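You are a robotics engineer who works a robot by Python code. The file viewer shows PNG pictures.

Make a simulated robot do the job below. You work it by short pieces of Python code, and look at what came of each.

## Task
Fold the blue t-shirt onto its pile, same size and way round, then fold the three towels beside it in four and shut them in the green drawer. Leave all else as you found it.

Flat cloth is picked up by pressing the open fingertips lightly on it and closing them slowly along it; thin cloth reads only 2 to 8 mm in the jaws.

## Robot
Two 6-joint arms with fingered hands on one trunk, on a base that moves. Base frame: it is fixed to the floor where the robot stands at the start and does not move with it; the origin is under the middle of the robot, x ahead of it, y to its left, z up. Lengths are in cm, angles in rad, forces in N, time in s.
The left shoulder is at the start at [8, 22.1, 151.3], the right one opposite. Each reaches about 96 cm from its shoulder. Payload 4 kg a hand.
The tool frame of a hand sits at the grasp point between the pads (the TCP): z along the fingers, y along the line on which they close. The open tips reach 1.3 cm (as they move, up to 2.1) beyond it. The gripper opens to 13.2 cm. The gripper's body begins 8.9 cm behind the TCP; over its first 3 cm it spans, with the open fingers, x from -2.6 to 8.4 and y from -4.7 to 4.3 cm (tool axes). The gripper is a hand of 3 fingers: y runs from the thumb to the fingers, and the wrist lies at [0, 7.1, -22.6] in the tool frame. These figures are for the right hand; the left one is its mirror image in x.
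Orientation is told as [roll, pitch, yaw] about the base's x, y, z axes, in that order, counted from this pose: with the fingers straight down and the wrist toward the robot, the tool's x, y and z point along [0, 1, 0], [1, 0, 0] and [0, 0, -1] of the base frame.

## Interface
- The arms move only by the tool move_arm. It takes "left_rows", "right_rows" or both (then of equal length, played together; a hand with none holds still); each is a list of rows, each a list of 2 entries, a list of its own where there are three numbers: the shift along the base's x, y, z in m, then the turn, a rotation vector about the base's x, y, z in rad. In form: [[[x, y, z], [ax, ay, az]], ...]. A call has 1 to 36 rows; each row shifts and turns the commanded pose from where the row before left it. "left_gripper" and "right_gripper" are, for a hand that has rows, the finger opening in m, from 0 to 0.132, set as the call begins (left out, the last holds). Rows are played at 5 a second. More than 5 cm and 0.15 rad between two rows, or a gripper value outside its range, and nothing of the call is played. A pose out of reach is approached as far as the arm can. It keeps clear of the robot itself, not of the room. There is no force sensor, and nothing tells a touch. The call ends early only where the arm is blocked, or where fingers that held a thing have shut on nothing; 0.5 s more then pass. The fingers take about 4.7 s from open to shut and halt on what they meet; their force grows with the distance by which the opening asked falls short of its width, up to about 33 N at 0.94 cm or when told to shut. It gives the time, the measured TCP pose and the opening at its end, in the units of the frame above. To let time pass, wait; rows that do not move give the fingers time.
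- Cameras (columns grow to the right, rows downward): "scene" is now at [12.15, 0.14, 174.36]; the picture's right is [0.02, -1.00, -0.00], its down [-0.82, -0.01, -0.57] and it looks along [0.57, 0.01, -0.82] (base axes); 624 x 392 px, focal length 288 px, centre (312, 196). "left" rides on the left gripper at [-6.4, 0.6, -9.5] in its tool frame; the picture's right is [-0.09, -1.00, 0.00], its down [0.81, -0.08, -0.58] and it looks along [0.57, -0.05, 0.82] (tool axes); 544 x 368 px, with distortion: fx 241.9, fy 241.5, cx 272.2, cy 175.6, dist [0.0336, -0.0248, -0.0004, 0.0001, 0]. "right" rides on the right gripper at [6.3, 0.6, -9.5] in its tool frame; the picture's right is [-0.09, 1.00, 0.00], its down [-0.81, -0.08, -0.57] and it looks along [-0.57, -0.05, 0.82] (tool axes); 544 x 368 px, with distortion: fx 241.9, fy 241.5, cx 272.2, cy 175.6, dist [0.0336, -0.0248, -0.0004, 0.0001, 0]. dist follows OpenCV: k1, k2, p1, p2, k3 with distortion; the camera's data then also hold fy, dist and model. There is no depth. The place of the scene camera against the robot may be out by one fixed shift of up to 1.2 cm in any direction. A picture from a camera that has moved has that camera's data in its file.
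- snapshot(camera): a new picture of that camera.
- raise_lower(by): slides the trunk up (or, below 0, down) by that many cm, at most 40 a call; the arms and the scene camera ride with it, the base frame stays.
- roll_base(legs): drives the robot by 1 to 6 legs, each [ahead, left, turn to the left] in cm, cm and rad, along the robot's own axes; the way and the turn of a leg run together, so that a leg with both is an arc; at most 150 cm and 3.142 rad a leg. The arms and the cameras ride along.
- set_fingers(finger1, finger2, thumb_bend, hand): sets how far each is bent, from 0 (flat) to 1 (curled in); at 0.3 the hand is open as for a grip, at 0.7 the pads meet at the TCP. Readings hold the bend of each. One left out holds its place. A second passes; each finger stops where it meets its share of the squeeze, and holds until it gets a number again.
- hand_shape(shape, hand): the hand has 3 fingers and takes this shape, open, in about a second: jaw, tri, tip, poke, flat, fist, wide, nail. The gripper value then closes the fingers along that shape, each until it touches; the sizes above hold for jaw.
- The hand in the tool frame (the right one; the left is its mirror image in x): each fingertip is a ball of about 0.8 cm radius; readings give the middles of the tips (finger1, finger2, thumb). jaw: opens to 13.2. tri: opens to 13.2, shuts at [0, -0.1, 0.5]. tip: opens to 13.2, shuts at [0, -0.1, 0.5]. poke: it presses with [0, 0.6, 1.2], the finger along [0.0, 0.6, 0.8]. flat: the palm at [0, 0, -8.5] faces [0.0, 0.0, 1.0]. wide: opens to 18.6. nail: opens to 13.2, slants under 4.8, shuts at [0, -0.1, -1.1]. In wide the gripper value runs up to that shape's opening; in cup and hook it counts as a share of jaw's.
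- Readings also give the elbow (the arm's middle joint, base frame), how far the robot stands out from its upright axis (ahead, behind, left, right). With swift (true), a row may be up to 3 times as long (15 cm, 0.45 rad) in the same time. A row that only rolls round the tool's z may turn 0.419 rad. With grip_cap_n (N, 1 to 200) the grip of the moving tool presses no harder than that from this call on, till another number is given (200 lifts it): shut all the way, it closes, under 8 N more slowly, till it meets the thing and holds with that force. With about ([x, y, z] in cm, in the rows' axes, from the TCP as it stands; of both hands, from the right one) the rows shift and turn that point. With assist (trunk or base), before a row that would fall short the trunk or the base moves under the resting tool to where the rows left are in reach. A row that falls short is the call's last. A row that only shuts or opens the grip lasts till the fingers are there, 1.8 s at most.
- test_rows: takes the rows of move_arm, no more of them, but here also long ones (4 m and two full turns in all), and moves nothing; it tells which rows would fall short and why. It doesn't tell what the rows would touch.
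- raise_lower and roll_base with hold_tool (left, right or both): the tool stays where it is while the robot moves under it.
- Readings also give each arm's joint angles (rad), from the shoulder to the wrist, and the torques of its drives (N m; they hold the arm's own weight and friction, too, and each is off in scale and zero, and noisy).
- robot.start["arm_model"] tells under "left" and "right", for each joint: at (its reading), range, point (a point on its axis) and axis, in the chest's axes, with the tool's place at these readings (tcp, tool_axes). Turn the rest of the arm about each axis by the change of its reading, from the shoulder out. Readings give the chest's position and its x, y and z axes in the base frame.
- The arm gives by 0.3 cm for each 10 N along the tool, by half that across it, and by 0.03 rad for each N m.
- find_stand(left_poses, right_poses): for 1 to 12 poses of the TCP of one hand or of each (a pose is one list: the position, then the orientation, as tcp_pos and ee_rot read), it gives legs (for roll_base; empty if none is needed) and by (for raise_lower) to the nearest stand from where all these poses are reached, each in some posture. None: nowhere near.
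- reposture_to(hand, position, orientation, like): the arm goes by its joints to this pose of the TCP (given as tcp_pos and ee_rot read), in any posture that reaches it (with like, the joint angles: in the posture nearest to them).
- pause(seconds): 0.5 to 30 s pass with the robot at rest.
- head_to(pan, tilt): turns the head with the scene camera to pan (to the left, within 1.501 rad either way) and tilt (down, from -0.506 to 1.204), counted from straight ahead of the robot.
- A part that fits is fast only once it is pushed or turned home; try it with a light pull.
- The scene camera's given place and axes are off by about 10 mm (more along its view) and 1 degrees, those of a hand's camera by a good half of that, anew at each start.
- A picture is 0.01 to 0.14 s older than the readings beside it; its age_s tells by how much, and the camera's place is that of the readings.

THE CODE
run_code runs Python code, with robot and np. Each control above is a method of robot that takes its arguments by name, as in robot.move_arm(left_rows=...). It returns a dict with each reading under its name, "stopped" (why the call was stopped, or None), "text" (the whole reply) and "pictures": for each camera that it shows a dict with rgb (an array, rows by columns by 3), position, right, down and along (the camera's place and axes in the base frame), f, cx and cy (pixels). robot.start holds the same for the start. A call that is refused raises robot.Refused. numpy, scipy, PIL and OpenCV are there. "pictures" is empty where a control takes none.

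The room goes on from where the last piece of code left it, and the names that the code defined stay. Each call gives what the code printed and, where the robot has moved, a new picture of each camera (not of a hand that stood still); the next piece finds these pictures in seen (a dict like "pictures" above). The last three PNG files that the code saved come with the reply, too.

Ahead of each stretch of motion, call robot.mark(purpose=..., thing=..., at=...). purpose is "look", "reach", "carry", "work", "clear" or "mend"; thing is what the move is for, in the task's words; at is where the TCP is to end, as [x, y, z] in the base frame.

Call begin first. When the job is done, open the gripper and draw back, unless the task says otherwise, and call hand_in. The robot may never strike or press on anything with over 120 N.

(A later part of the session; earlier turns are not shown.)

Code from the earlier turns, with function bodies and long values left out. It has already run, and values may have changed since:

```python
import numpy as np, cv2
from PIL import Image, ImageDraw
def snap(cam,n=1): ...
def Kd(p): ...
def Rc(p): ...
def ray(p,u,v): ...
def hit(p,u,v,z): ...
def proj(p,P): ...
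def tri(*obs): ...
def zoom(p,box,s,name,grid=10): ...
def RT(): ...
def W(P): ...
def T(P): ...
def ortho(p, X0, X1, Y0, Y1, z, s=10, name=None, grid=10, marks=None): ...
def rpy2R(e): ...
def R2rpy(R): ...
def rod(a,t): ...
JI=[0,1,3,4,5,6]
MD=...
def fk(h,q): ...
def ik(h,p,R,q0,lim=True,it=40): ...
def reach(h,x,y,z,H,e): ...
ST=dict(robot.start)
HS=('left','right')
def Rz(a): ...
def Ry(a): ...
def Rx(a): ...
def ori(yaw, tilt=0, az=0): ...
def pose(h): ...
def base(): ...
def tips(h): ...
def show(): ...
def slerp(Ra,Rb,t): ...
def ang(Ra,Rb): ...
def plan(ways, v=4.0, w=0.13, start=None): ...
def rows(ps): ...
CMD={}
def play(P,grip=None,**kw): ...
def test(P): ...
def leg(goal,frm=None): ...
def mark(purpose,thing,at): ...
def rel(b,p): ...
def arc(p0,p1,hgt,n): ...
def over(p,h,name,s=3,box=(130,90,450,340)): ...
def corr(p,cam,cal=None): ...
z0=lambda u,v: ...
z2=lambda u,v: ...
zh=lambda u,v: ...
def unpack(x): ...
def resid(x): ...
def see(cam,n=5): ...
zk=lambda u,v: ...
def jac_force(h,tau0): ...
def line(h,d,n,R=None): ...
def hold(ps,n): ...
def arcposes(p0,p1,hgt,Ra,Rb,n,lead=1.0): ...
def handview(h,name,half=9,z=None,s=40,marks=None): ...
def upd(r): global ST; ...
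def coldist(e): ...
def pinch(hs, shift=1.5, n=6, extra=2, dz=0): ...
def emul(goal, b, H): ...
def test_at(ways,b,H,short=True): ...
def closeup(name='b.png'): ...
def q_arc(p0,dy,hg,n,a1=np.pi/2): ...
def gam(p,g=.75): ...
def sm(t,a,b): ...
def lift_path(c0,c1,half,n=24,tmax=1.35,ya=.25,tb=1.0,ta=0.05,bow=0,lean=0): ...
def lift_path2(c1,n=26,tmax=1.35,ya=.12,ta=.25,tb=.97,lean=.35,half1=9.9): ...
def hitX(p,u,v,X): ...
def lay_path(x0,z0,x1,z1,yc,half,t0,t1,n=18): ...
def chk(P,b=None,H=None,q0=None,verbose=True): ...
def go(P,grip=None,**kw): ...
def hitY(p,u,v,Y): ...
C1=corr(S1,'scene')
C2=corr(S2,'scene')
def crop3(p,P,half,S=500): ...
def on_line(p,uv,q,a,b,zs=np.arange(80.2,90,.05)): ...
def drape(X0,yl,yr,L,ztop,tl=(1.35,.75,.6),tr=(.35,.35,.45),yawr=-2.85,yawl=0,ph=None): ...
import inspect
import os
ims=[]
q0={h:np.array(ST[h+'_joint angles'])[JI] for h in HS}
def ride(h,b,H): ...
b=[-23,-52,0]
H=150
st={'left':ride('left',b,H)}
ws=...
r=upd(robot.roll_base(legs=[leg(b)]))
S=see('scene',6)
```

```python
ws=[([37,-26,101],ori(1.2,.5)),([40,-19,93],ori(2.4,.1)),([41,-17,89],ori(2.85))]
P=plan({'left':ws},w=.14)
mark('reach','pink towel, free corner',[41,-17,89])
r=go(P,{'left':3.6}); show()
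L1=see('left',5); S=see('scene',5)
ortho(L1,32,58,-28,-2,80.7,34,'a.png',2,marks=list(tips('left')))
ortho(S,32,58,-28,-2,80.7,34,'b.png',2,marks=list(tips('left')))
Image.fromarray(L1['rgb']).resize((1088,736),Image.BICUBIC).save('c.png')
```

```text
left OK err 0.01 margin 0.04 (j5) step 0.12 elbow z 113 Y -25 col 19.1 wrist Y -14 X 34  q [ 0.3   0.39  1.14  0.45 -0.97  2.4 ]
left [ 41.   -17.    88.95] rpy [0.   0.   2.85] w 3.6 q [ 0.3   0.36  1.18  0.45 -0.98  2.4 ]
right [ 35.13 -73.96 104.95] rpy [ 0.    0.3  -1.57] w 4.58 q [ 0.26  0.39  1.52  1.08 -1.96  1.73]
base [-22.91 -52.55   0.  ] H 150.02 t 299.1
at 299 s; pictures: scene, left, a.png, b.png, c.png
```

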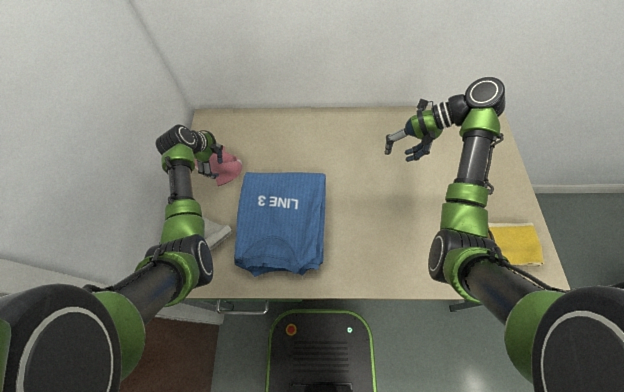

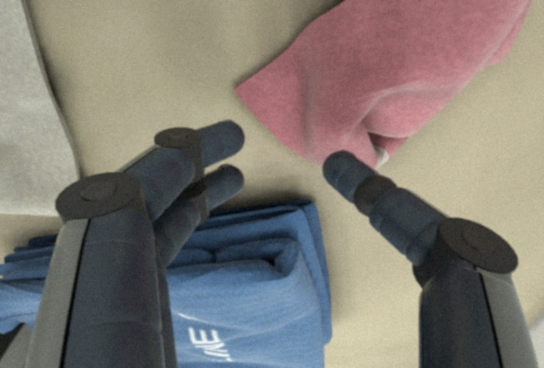

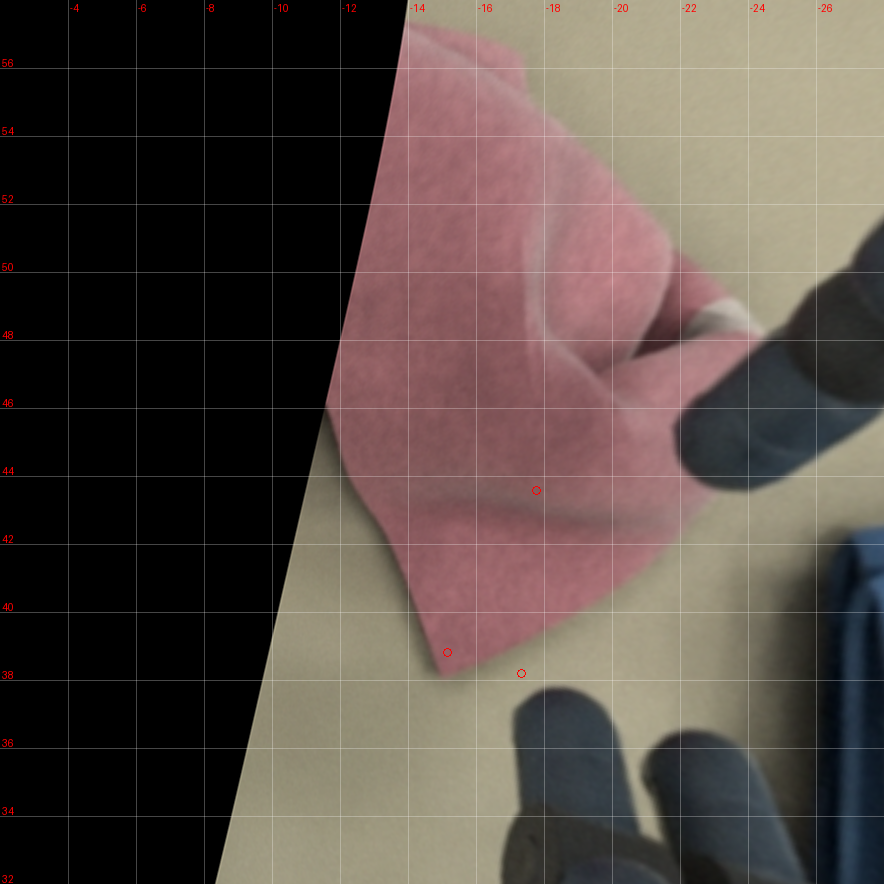

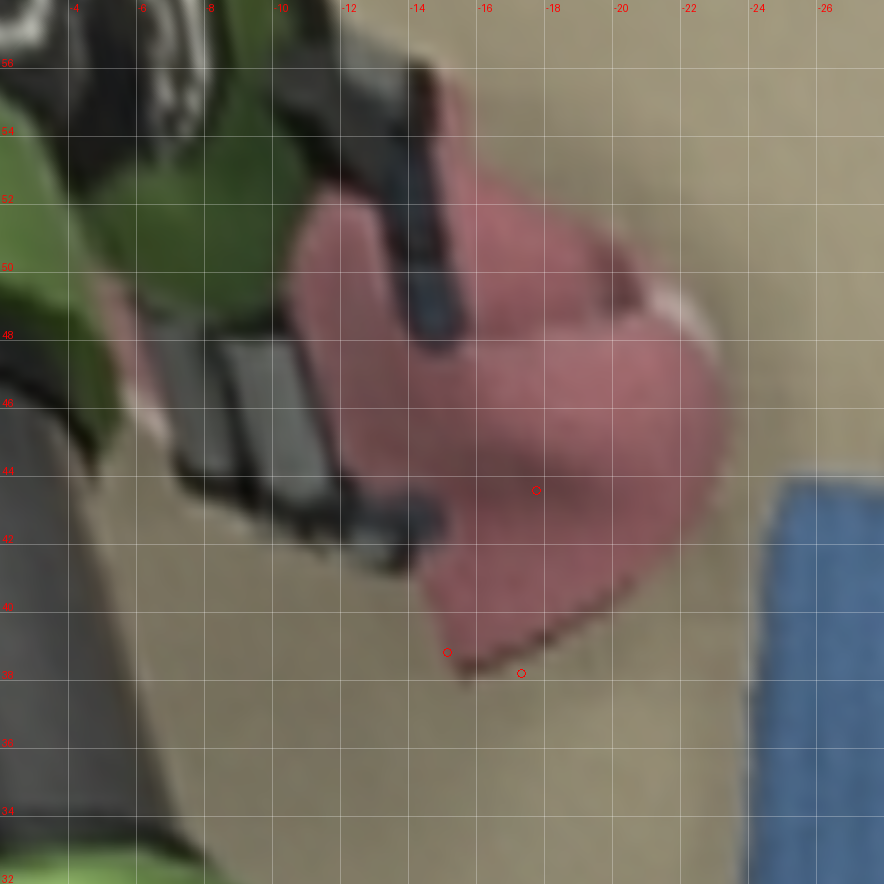

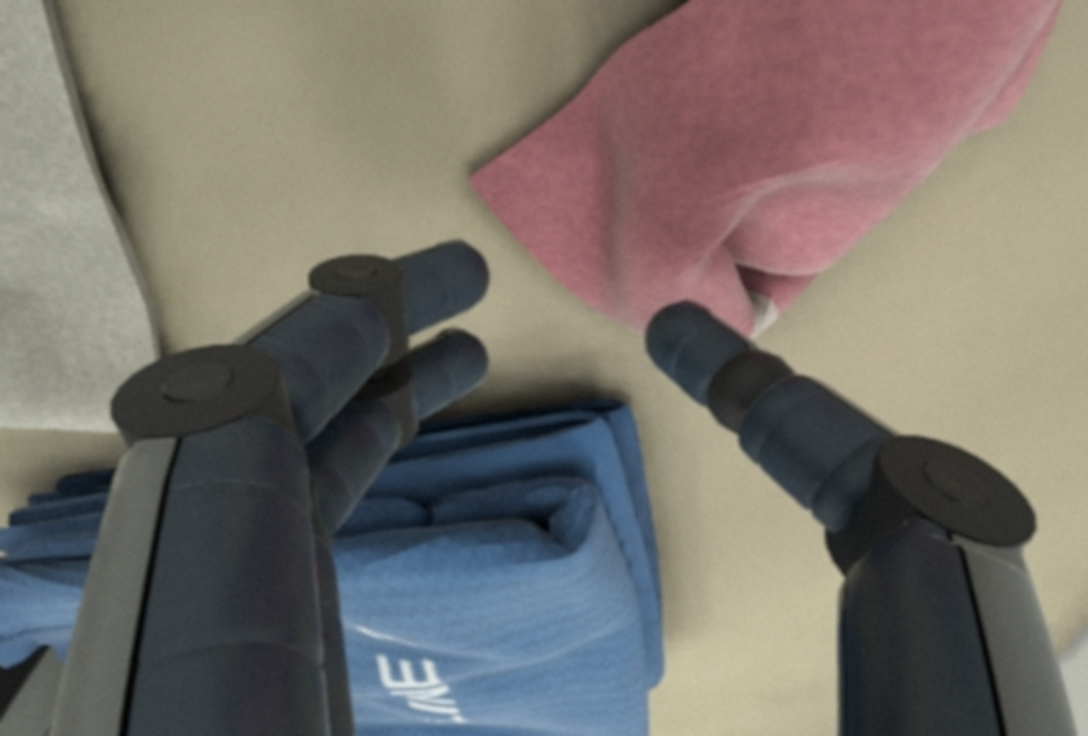

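```python
Rl=ori(np.pi-.35)
c=np.array([42.4,-16.7,0])
r=go(plan({'left':[(c+[0,0,83.2],Rl)]},v=2,start=CMD),{'left':3.2})
tau0=np.array(ST['left_joint torques'])
r=go(plan({'left':[(c+[0,0,81.45],Rl)]},v=.6,start=CMD))
print(pose('left')[0],tips('left'),jac_force('left',tau0))
p=handview('left','a.png',half=8,z=80.6,s=44)
r=pinch(['left'],1.6,n=6,extra=2)
print(pose('left')[0],ST['left_width'],jac_force('left',tau0))
pl,Rl=CMD['left']
r=go(plan({'left':[(pl+[0,0,4.5],Rl)]},v=1.5,start=CMD))
print(ST['left_width'],(tips('left')-pose('left')[0])@pose('left')[1])
L1=see('left',1)
Image.fromarray(L1['rgb']).resize((1088,736),Image.BICUBIC).save('c.png')
```

```text
left OK err 0.02 margin 0.61 (j6) step 0.15 elbow z 117 Y -24 col 33.0 wrist Y -14 X 36  q [ 0.3   0.51  0.77  0.59 -0.78  2.17]
  left OK err 0.00 margin 0.60 (j3) step 0.05 elbow z 119 Y -23 col 37.0 wrist Y -14 X 36  q [ 0.3   0.55  0.64  0.64 -0.71  2.09]
[ 42.44 -16.65  81.73] [[ 40.6  -14.67  81.3 ]
 [ 39.79 -16.98  81.26]
 [ 44.79 -17.39  81.33]] [-0.07  1.1   4.7 ]
[ 44.13 -17.18  81.66] 0.0 [1.14 0.06 4.31]
  left OK err 0.01 margin 0.45 (j3) step 0.15 elbow z 119 Y -23 col 37.3 wrist Y -15 X 37  q [ 0.29  0.52  0.83  0.54 -0.84  2.24]
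0.0 [[-1.22  0.35  0.3 ]
 [ 1.23 -0.46  0.05]
 [-0.01  0.65 -0.09]]
at 307 s; pictures: scene, left, a.png, c.png
```

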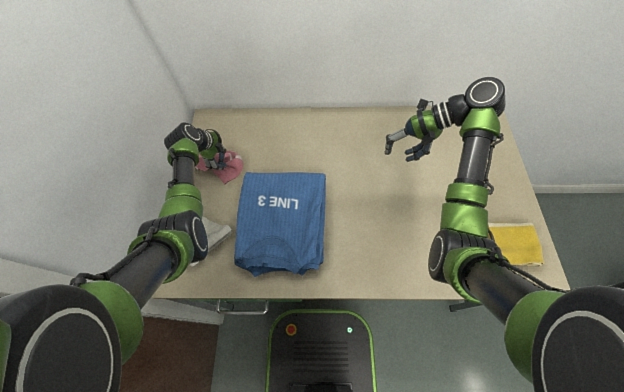

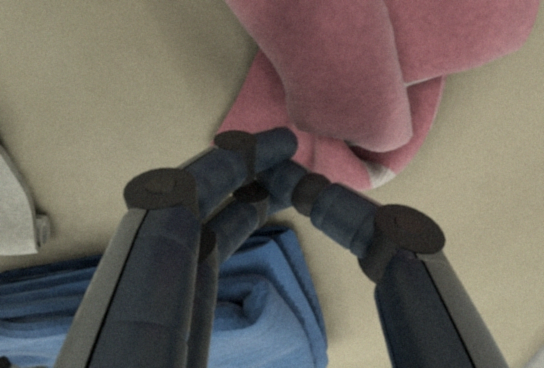

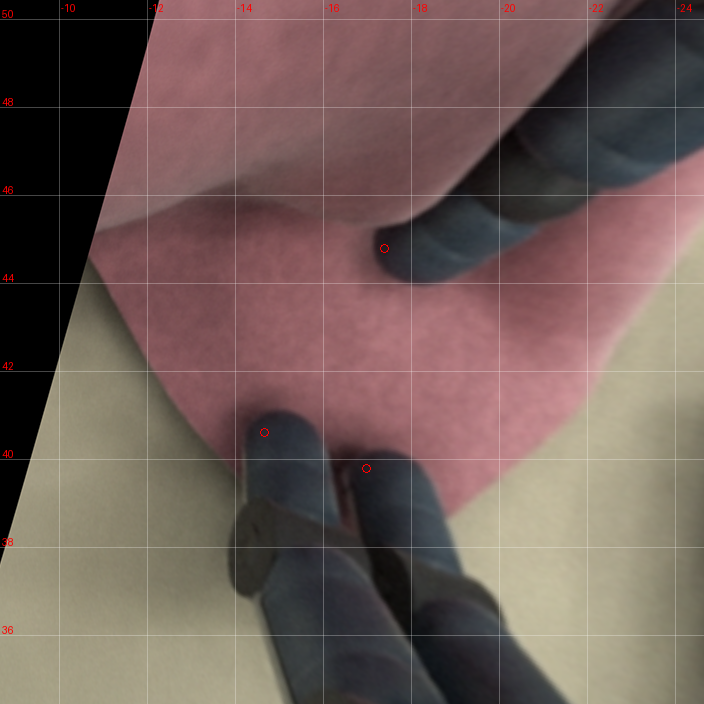

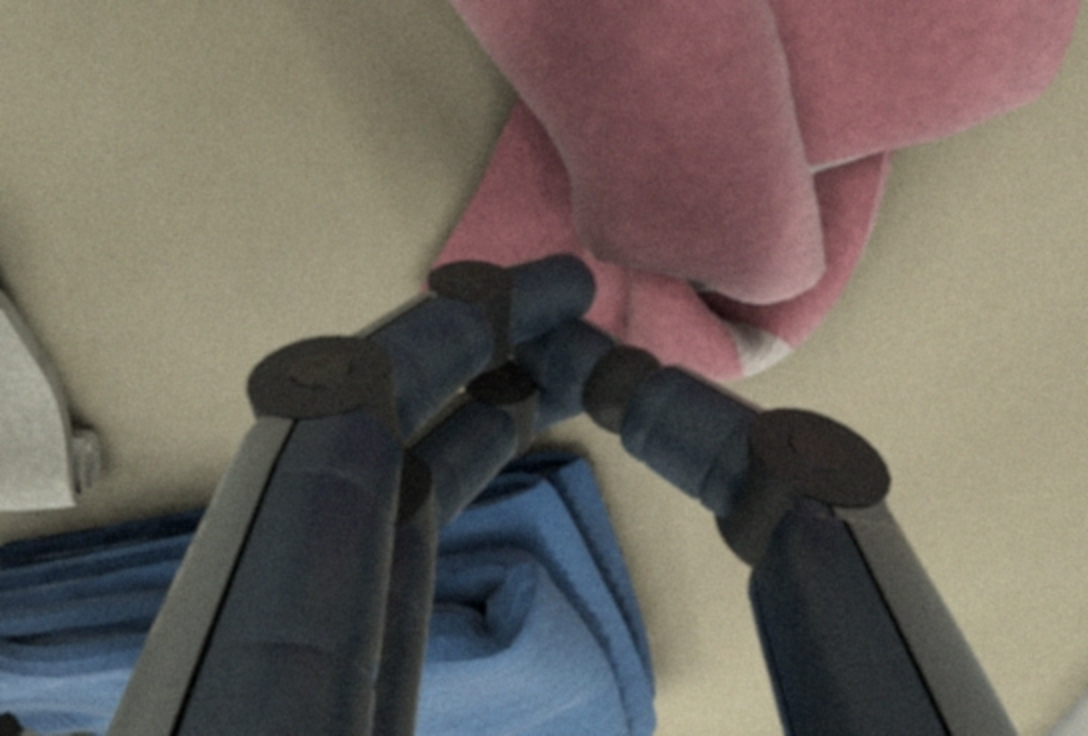

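```python
L1=see('left',5); S=see('scene',6)
ortho(L1,32,58,-28,-2,80.6,34,'a.png',2,marks=list(tips('left')))
ortho(S,32,58,-28,-2,80.6,34,'b.png',2,marks=list(tips('left')))
```

```text
at 307 s; pictures: a.png, b.png
```

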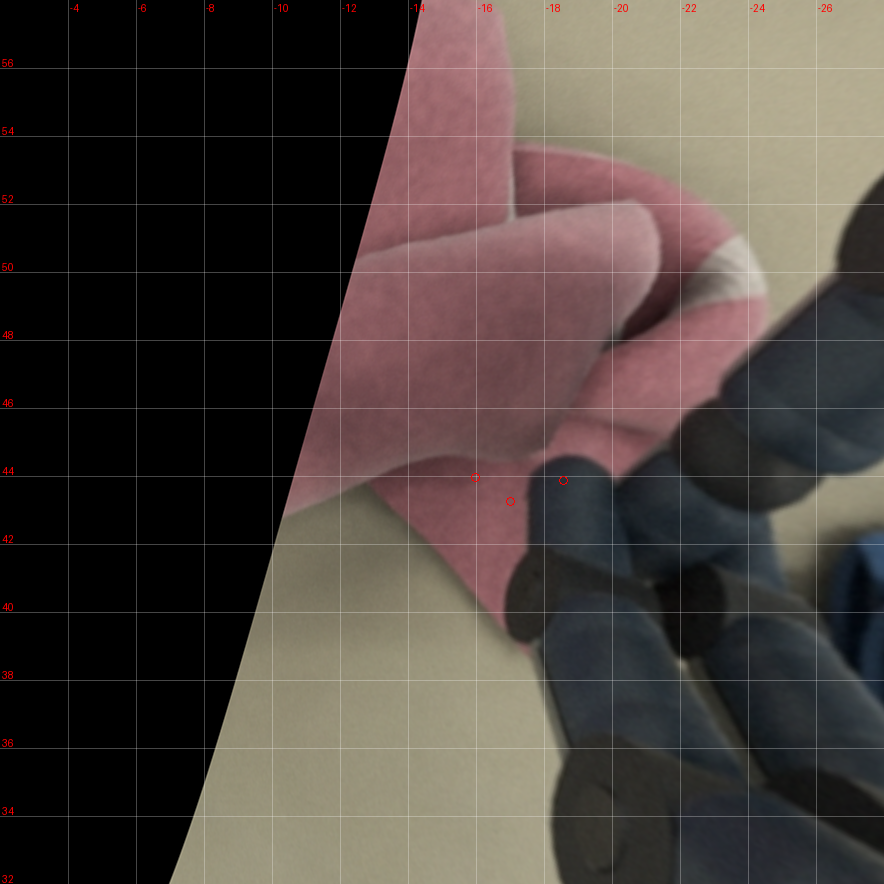

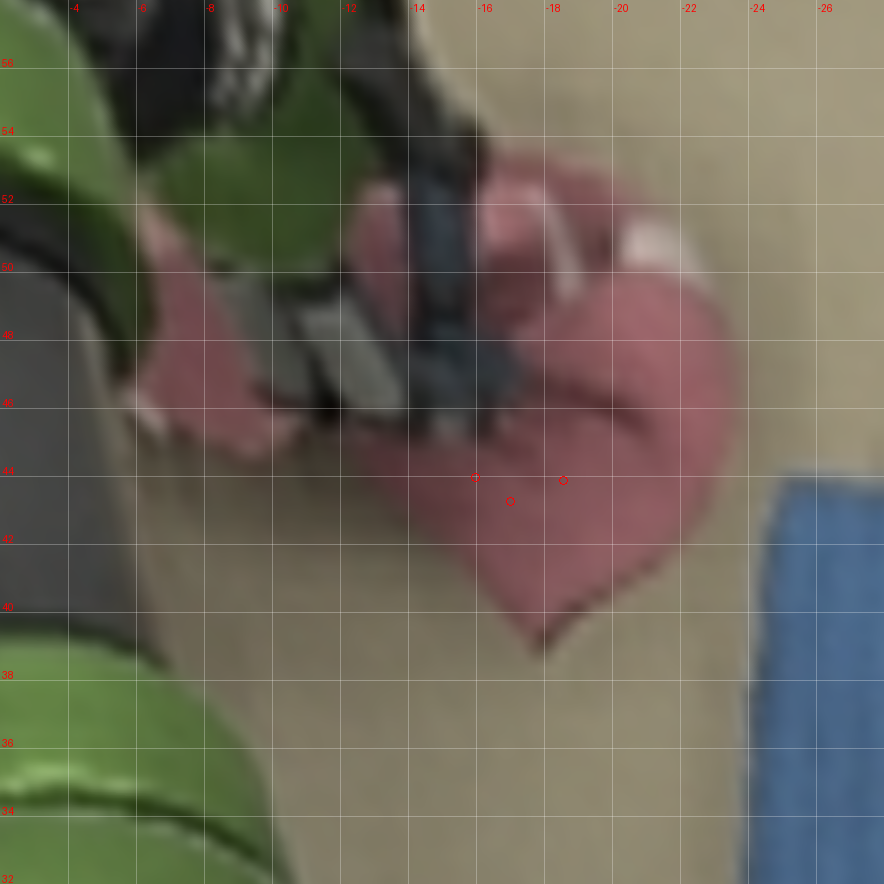

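```python
Rt=ori(np.pi-.05,.12); Rl=ori(np.pi-.05)
mark('mend','pink towel, free corner',[37.9,-17.7,81.5])
r=go(plan({'left':[([42.6,-17.6,84.5],Rt),([42.75,-17.7,82.8],Rt),([42.75,-17.7,81.75],Rt)]},v=[.6,.6,.5],start=CMD),{'left':2.4})
print(pose('left')[0],tips('left'),ST['left_width'])
r=go(plan({'left':[([37.7,-17.6,81.85],Rt)]},v=.75,start=CMD),{'left':4.8})
print(pose('left')[0],tips('left'),ST['left_width'])
L1=see('left',3); S=see('scene',4)
ortho(L1,28,54,-28,-2,80.6,34,'a.png',2,marks=list(tips('left')))
ortho(S,28,54,-28,-2,80.6,34,'b.png',2,marks=list(tips('left')))
```

```text
left OK err 0.02 margin 0.41 (j6) step 0.10 elbow z 116 Y -24 col 32.2 wrist Y -15 X 37  q [ 0.26  0.41  0.86  0.46 -0.52  2.51]
[ 42.73 -17.69  81.93] [[ 40.97 -16.45  81.26]
 [ 40.76 -18.8   81.19]
 [ 44.82 -17.74  81.74]] 2.35
  left OK err 0.01 margin 0.47 (j6) step 0.04 elbow z 114 Y -26 col 27.9 wrist Y -17 X 33  q [ 0.29  0.24  1.12  0.44 -0.61  2.53]
[ 37.7  -17.58  82.02] [[ 34.72 -16.22  81.09]
 [ 34.59 -18.56  81.15]
 [ 40.99 -17.8   82.05]] 4.75
at 313 s; pictures: scene, left, a.png, b.png
```

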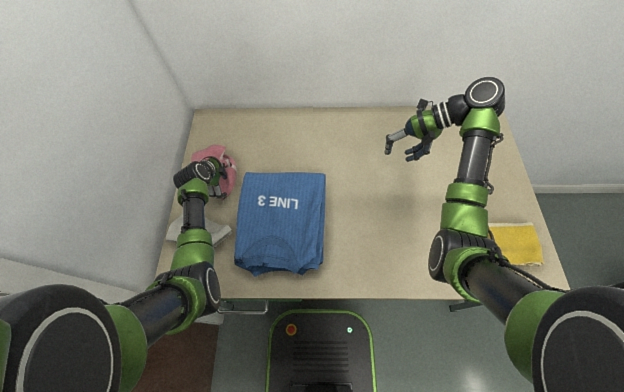

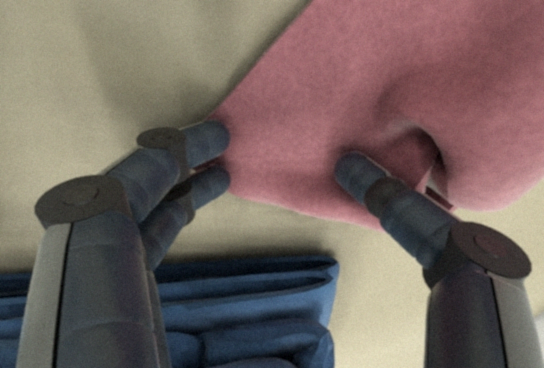

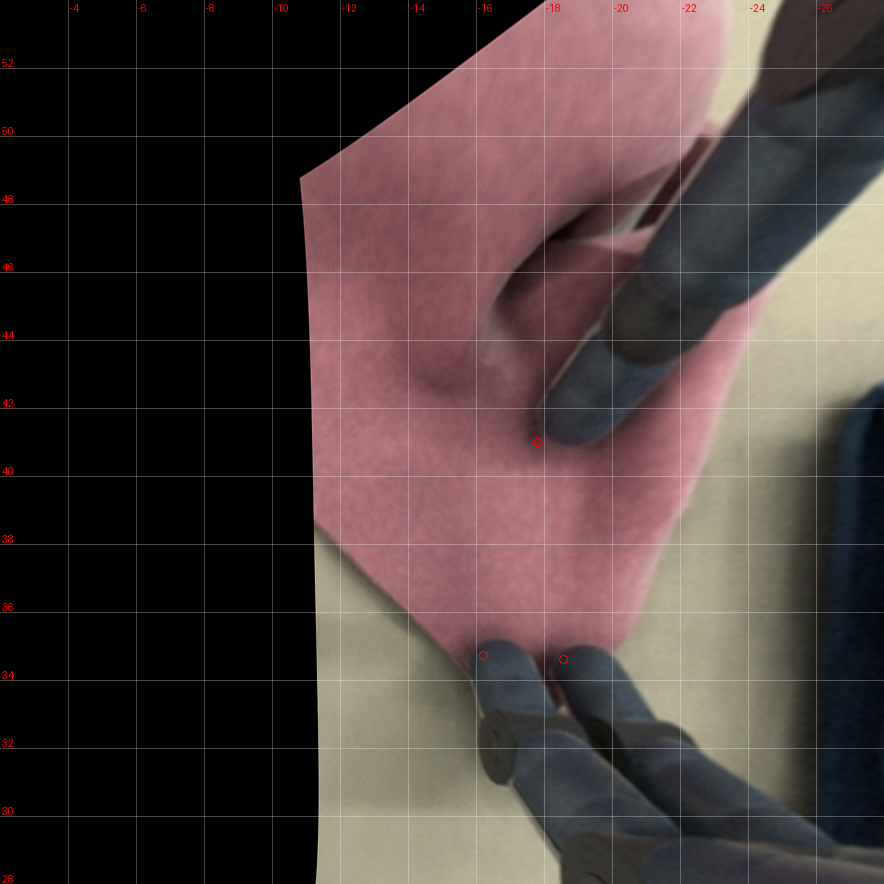

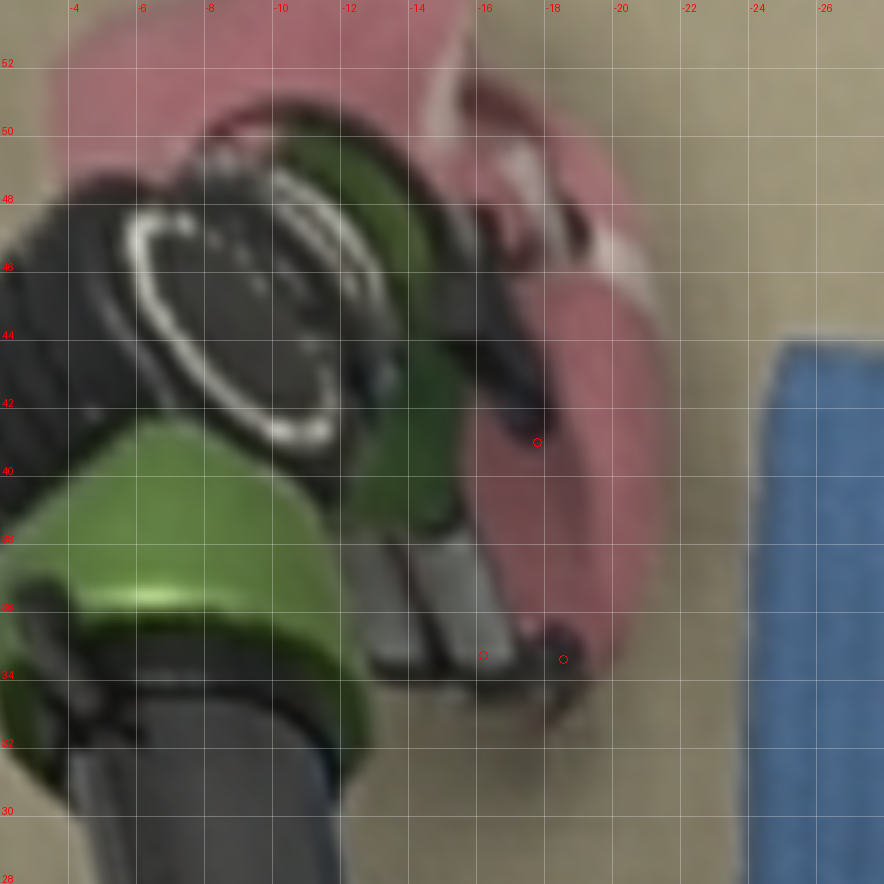

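```python
Rl=ori(np.pi-.05,-.02)
r=go(plan({'left':[([37.75,-17.55,81.35],Rl)]},v=.3,w=.05,start=CMD))
print(pose('left')[0],tips('left'))
mark('reach','pink towel, free corner',[40.1,-17.6,81.4])
r=pinch(['left'],2.3,n=9,extra=2)
print(pose('left')[0],ST['left_width'],(tips('left')-pose('left')[0])@pose('left')[1])
L1=see('left',1)
Image.fromarray(L1['rgb']).resize((1088,736),Image.BICUBIC).save('c.png')
```

```text
left OK err 0.02 margin 0.37 (j6) step 0.05 elbow z 114 Y -26 col 27.9 wrist Y -17 X 31  q [ 0.27  0.33  1.    0.32 -0.71  2.64]
[ 37.9  -17.61  81.72] [[ 34.65 -16.25  81.16]
 [ 34.51 -18.59  81.21]
 [ 41.17 -17.82  81.3 ]]
[ 40.04 -17.68  81.65] 0.0 [[-1.17  0.84  0.49]
 [ 1.16 -0.21  0.31]
 [ 0.02 -0.62  0.29]]
at 317 s; pictures: scene, left, c.png
```

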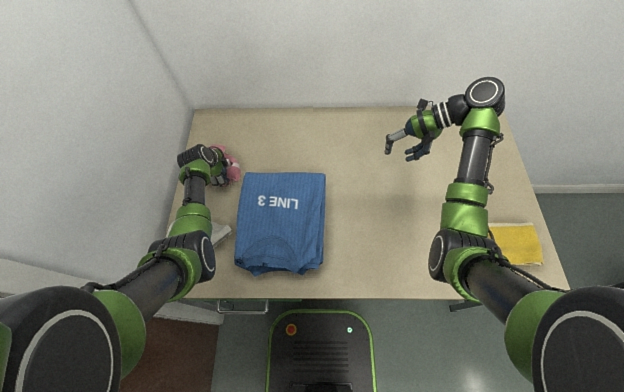

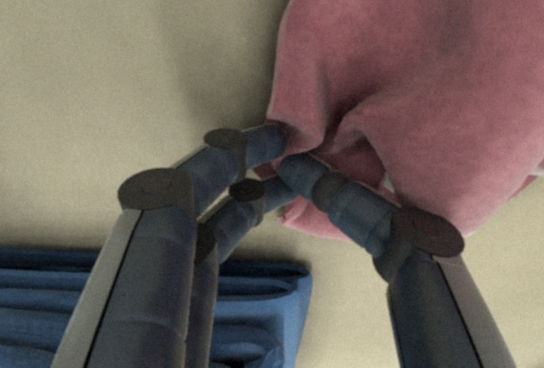

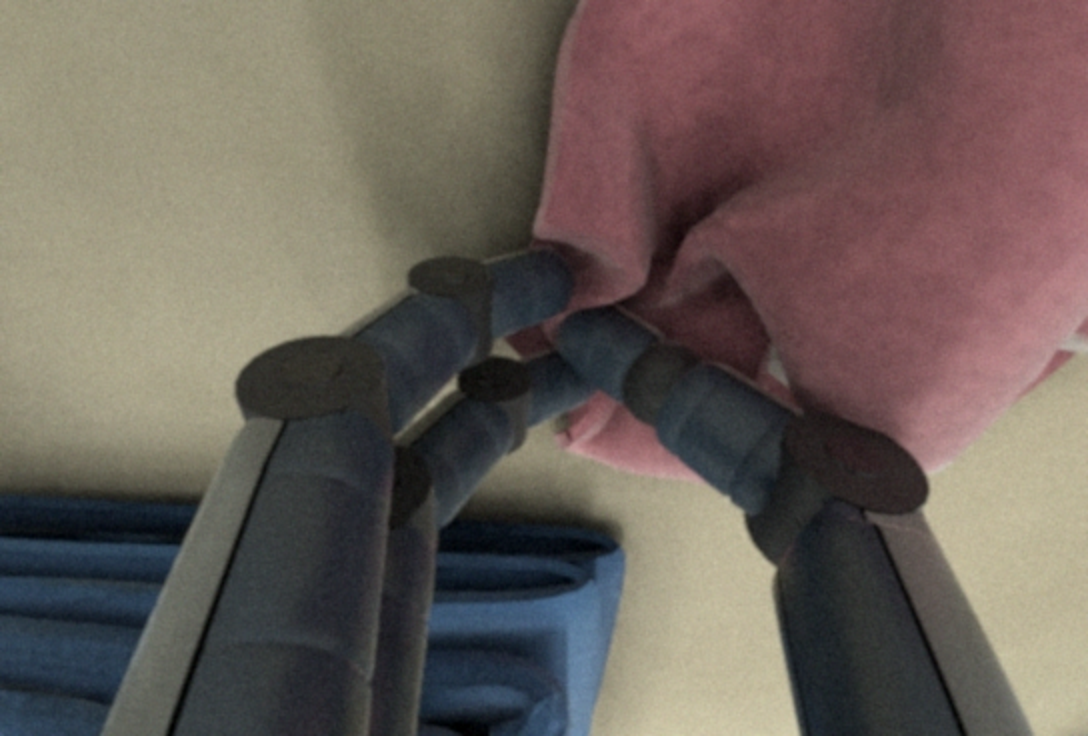

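```python
pl,Rl=CMD['left']
mark('carry','pink towel',pl+[0,0,8])
r=go(plan({'left':[(pl+[0,0,3],Rl),(pl+[1,0,8],ori(np.pi-.15))]},v=[1,1.7],start=CMD))
print(ST['left_width'],(tips('left')-pose('left')[0])@pose('left')[1])
L1=see('left',1); S=see('scene',1)
Image.fromarray(L1['rgb']).resize((1088,736),Image.BICUBIC).save('c.png')
zoom(S,(170,120,270,220),8,'a.png')
```

```text
left OK err 0.00 margin 0.31 (j6) step 0.06 elbow z 116 Y -26 col 32.2 wrist Y -17 X 34  q [ 0.27  0.36  1.19  0.34 -0.93  2.6 ]
0.0 [[-1.17  0.84  0.49]
 [ 1.19 -0.32  0.26]
 [ 0.02 -0.62  0.29]]
at 319 s; pictures: scene, left, c.png, a.png
```

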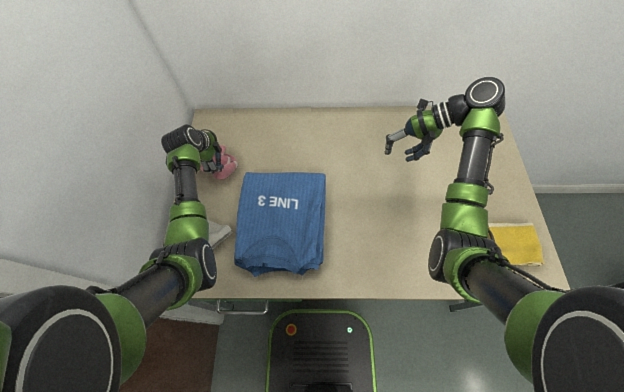

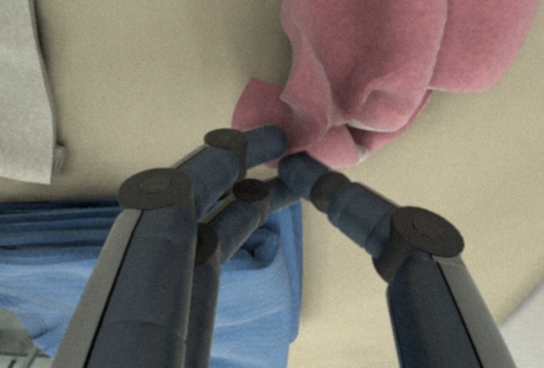

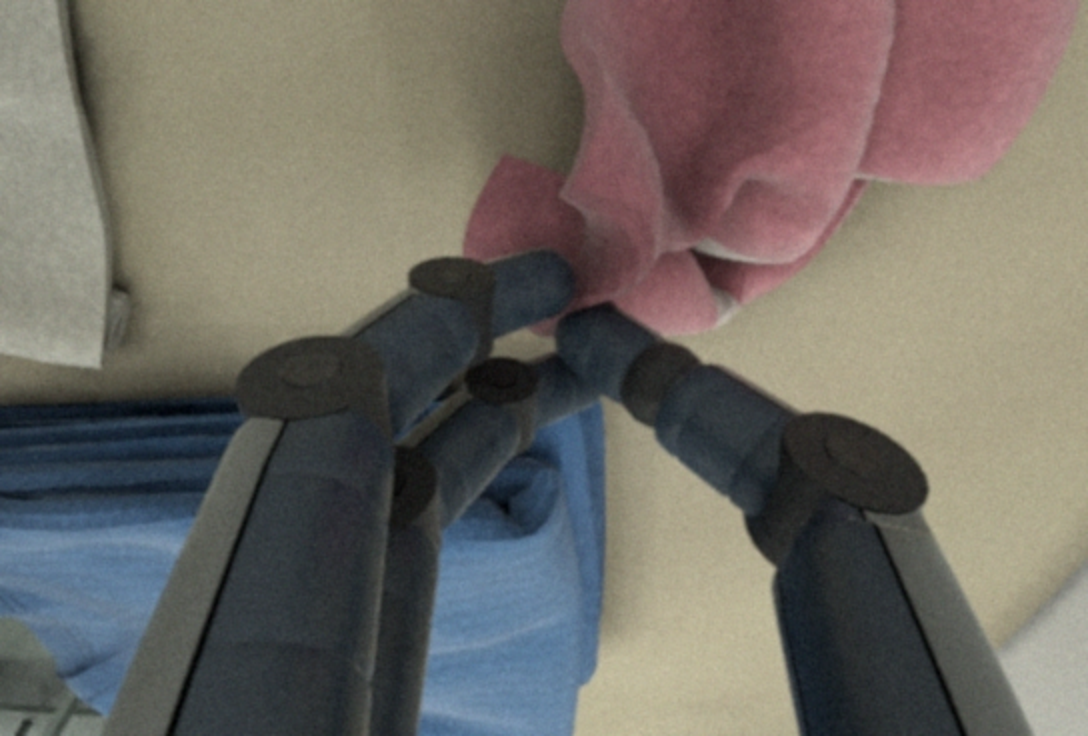

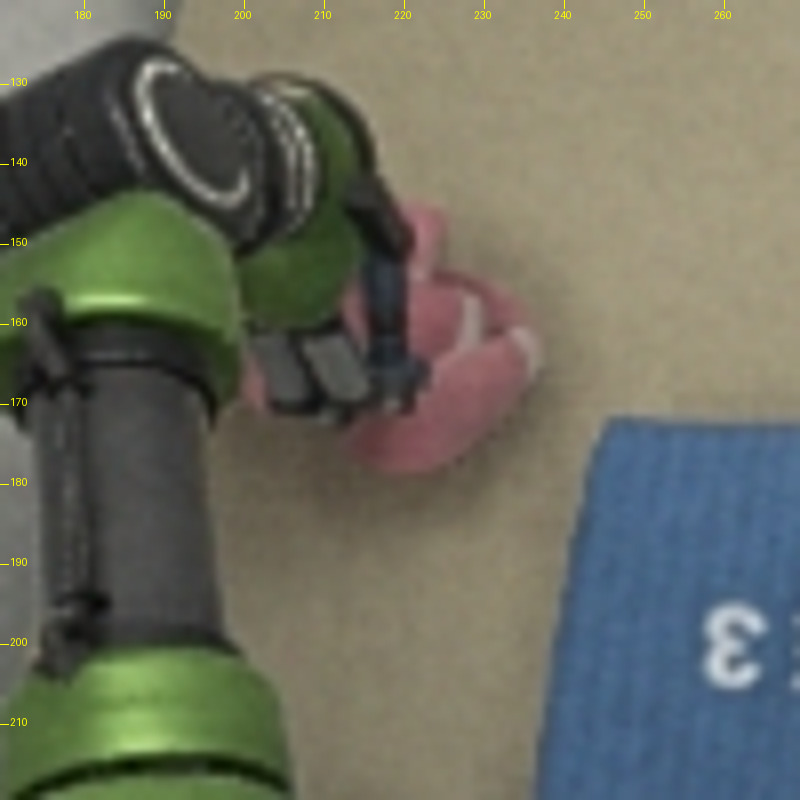

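```python
P=plan({'left':[([45,-16,100],ori(2.85,.15)),([46,-17,112],ori(2.75,.35)),([45,-20,122],ori(2.65,.6))]},v=3,start=CMD)
mark('carry','pink towel',[45,-20,122])
r=go(P)
print(ST['left_width'],(tips('left')-pose('left')[0])@pose('left')[1])
L1=see('left',1); S=see('scene',2); R1=see('right',2)
zoom(S,(130,70,290,230),6,'a.png')
```

```text
left OK err 0.01 margin 0.40 (j6) step 0.08 elbow z 116 Y -24 col 32.2 wrist Y -14 X 35  q [ 0.31  0.36  1.96  0.65 -1.22  2.38]
0.0 [[-1.14  0.65  0.5 ]
 [ 1.19 -0.32  0.26]
 [ 0.02 -0.62  0.29]]
at 326 s; pictures: scene, left, a.png
```

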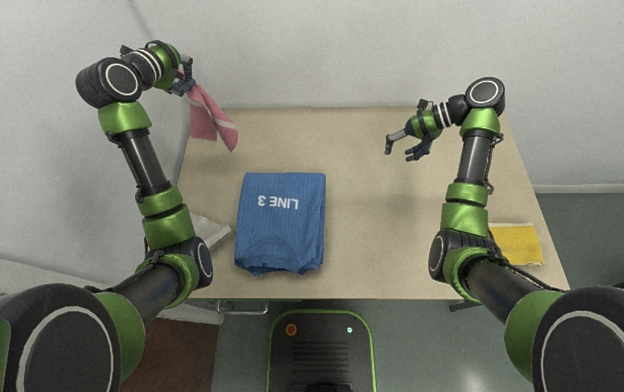

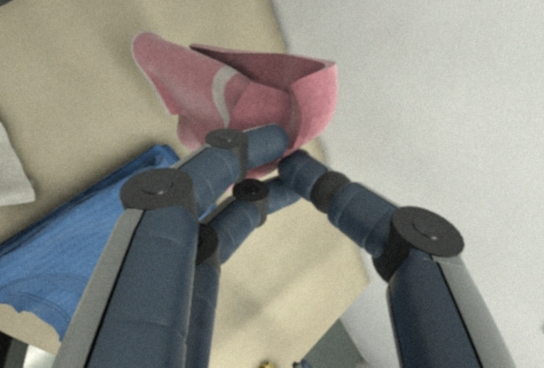

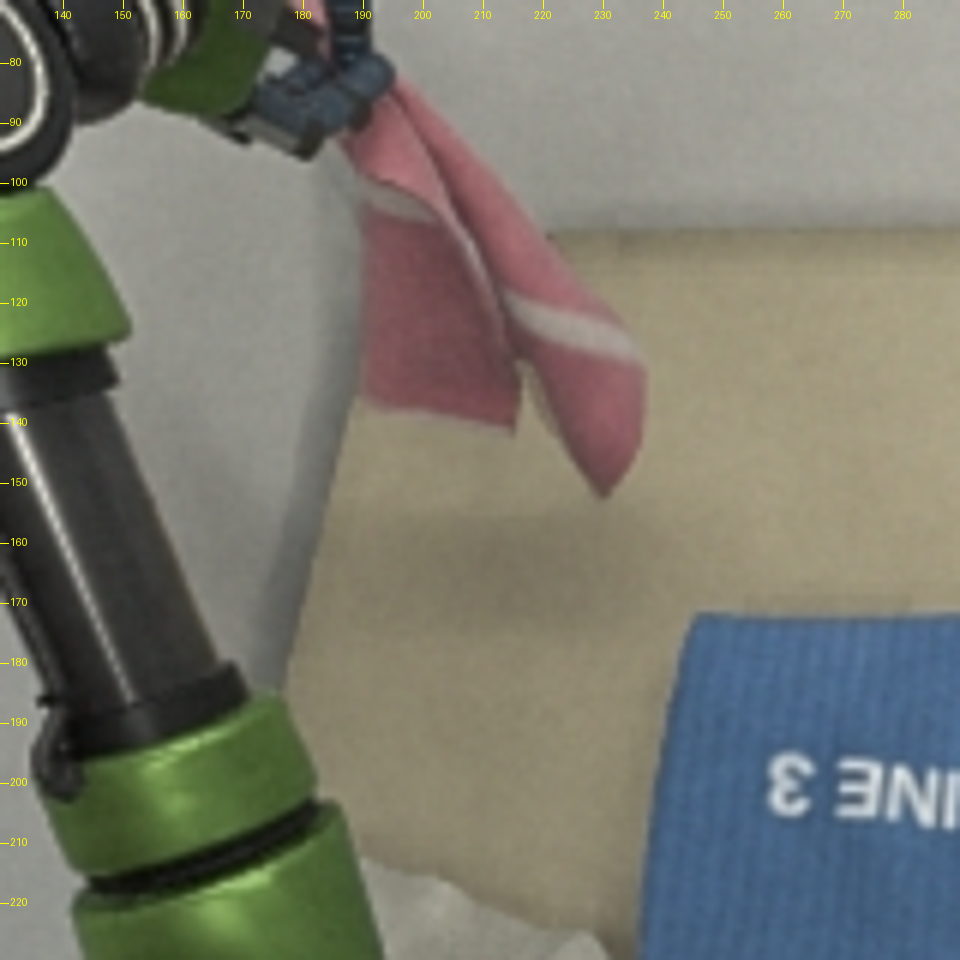

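```python
Image.fromarray(R1['rgb']).resize((1088,736),Image.BICUBIC).save('c.png')
c=T(S['position']); 
for X in (40,43,46,49):
    print(X,T(hitX(S,230,152,X)) if False else None)
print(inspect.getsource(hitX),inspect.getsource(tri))
```

```text
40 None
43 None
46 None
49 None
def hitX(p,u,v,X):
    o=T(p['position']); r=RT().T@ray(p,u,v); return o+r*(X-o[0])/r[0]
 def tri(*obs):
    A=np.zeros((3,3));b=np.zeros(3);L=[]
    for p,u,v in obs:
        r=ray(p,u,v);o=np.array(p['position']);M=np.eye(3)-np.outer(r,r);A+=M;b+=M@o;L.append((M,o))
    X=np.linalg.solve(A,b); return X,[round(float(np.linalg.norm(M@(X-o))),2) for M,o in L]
at 326 s; pictures: c.png
```

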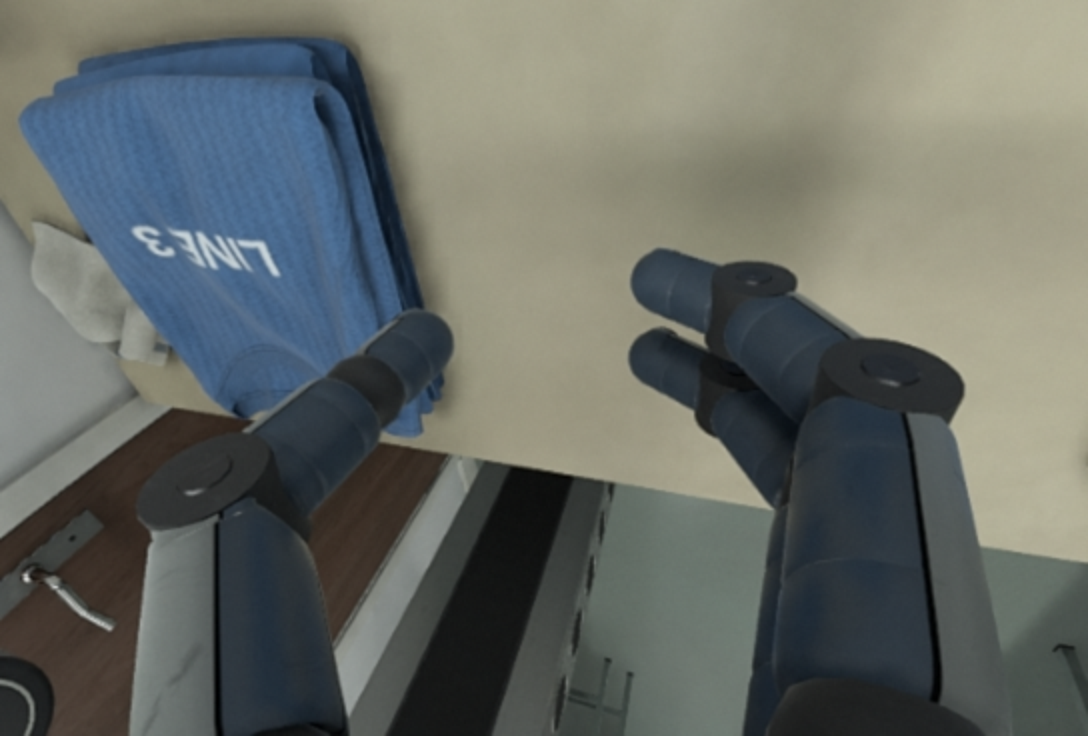

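```python
Rr=ori(-2.7,.9,1.2)
for h in ('right',): CMD[h]=pose(h)
wl=[([43,-33,123.5],ori(2.5,.6,-.15)),([40,-46,123.5],ori(2.3,.6,-.3))]
wr=[([36,-73,104],slerp(CMD['right'][1],Rr,.5)),([36,-72,102],Rr)]
P=plan({'left':wl,'right':wr},v=2.8,start=CMD)
r=chk(P)
```

```text
left OK err 0.01 margin 0.43 (j3) step 0.05 elbow z 115 Y -25 col 27.8 wrist Y -17 X 27  q [-0.18  0.3   2.13  0.48 -1.26  2.5 ]
  right OK err 0.01 margin 0.06 (j5) step 0.10 elbow z 113 Y -77 col 23.0 wrist Y -87 X 35  q [ 0.37  0.09  1.56  1.41 -1.12  2.29]
at 326 s; pictures: none, as the robot has not moved
```

```python
mark('carry','pink towel',[31,-74,123.5])
r=go(P,{'right':5})
print((tips('left')-pose('left')[0])@pose('left')[1])
r=upd(robot.roll_base(legs=[leg([-32,-80,0])])); print(r['stopped'])
for h in HS: CMD[h]=pose(h)
show(); print((tips('left')-pose('left')[0])@pose('left')[1])
L1=see('left',1); S=see('scene',2); R1=see('right',2)
zoom(S,(220,60,400,240),6,'a.png')
Image.fromarray(R1['rgb']).resize((1088,736),Image.BICUBIC).save('c.png')
```

```text
left OK err 0.01 margin 0.43 (j3) step 0.05 elbow z 115 Y -25 col 27.8 wrist Y -17 X 27  q [-0.18  0.3   2.13  0.48 -1.26  2.5 ]
  right OK err 0.01 margin 0.06 (j5) step 0.10 elbow z 113 Y -77 col 23.0 wrist Y -87 X 35  q [ 0.37  0.09  1.56  1.41 -1.12  2.29]
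[[-1.14  0.65  0.5 ]
 [ 1.19 -0.32  0.26]
 [-0.01 -0.5   0.27]]
None
left [ 30.92 -73.84 123.43] rpy [-0.33  0.5   2.21] w 0.0 q [-0.18  0.29  2.15  0.48 -1.27  2.51]
right [ 26.83 -99.91 101.98] rpy [-0.71  0.6  -2.94] w 4.97 q [ 0.38  0.09  1.57  1.41 -1.13  2.29]
base [-32.21 -79.87  -0.  ] H 150.02 t 332.4
[[-1.14  0.65  0.5 ]
 [ 1.19 -0.32  0.26]
 [-0.01 -0.5   0.27]]
at 337 s; pictures: scene, right, left, a.png, c.png
```

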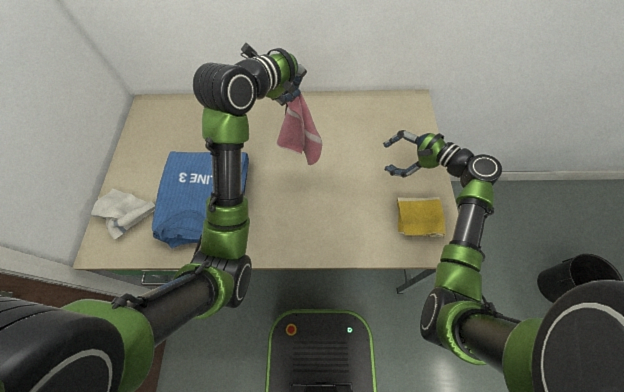

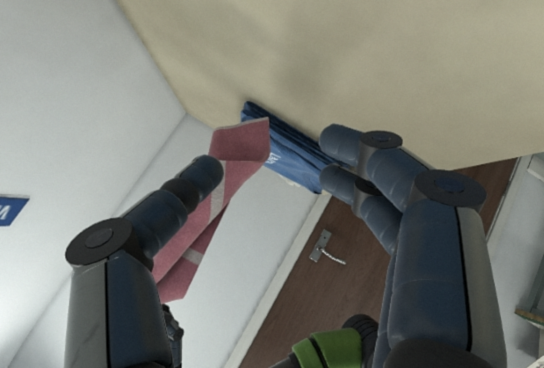

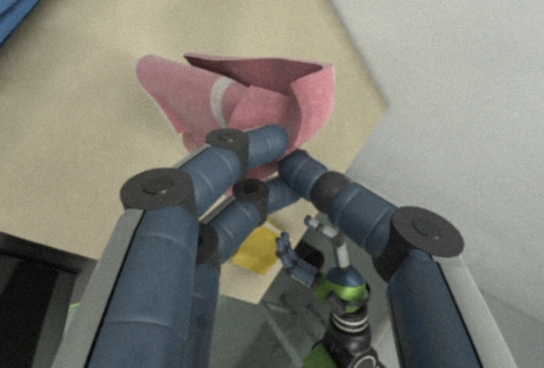

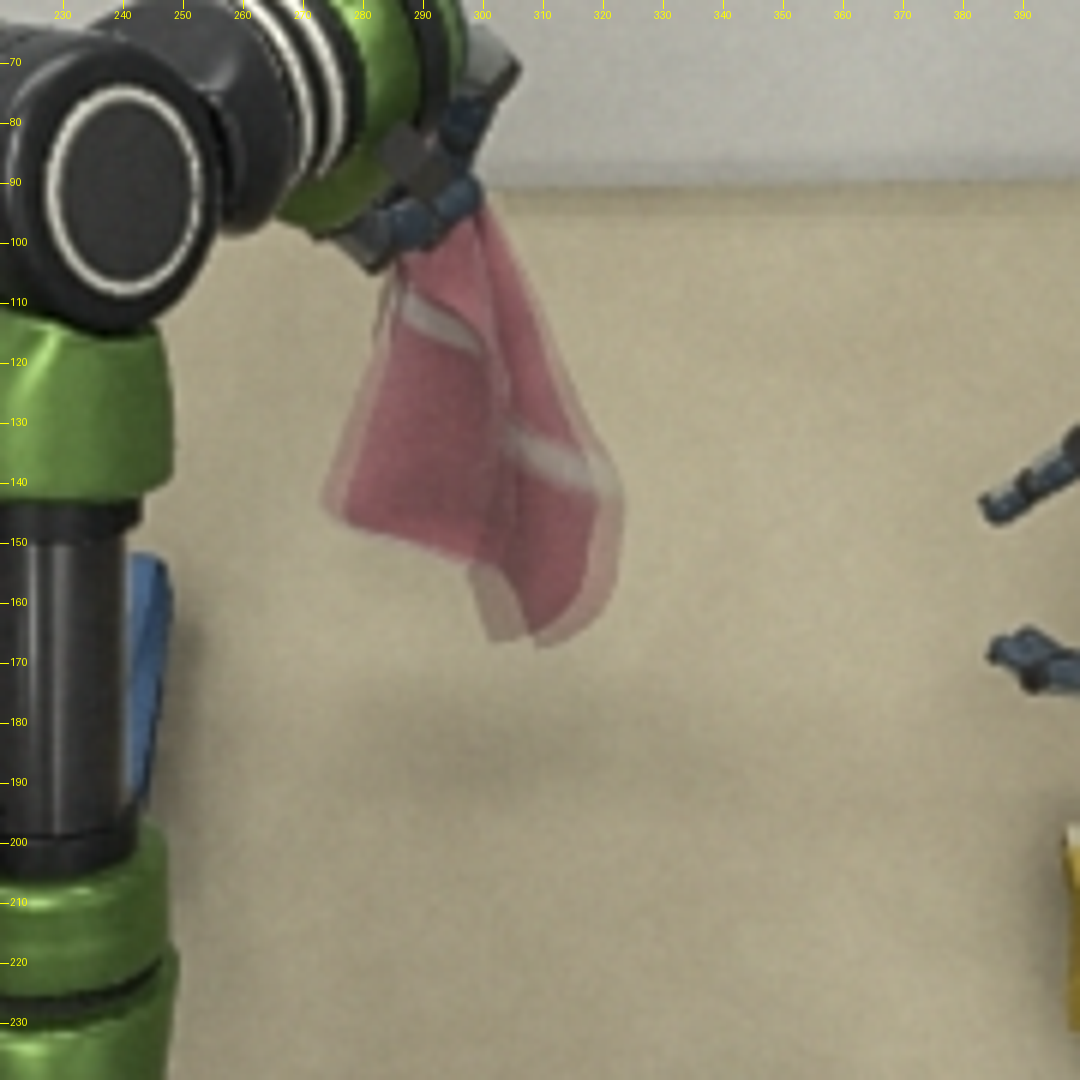

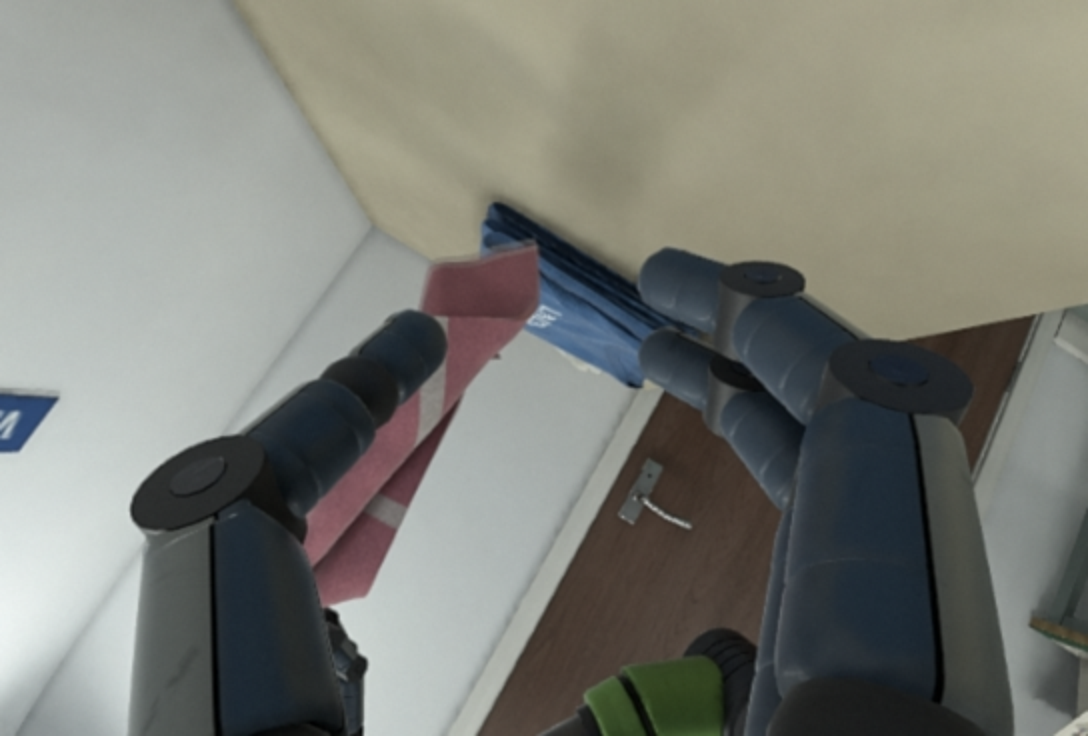

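```python
r=upd(robot.pause(seconds=4))
def pinkmask(rgb):
    r_,g_,b_=[rgb[...,i].astype(int) for i in range(3)]; return (r_-g_>28)&(b_-g_>-6)
out=[]
for i in range(3):
    S=see('scene',1); m=pinkmask(S['rgb']); m[:,:255]=0; m[:,360:]=0; v,u=np.nonzero(m); k=v>v.max()-25; out.append((round(u[k].mean(),1),v.max()))
print(out, ST['time'])
R1=see('right',1); L1=see('left',1)
zoom(S,(250,70,350,190),9,'a.png')
zoom(R1,(130,90,310,330),4,'b.png')
zoom(L1,(110,30,370,210),4,'c.png')
print((tips('left')-pose('left')[0])@pose('left')[1])
```

```text
[(np.float64(290.6), np.int64(331)), (np.float64(290.8), np.int64(330)), (np.float64(290.4), np.int64(330))] 343.6
[[-1.14  0.65  0.5 ]
 [ 1.19 -0.32  0.26]
 [-0.01 -0.5   0.27]]
at 344 s; pictures: scene, a.png, b.png, c.png
```

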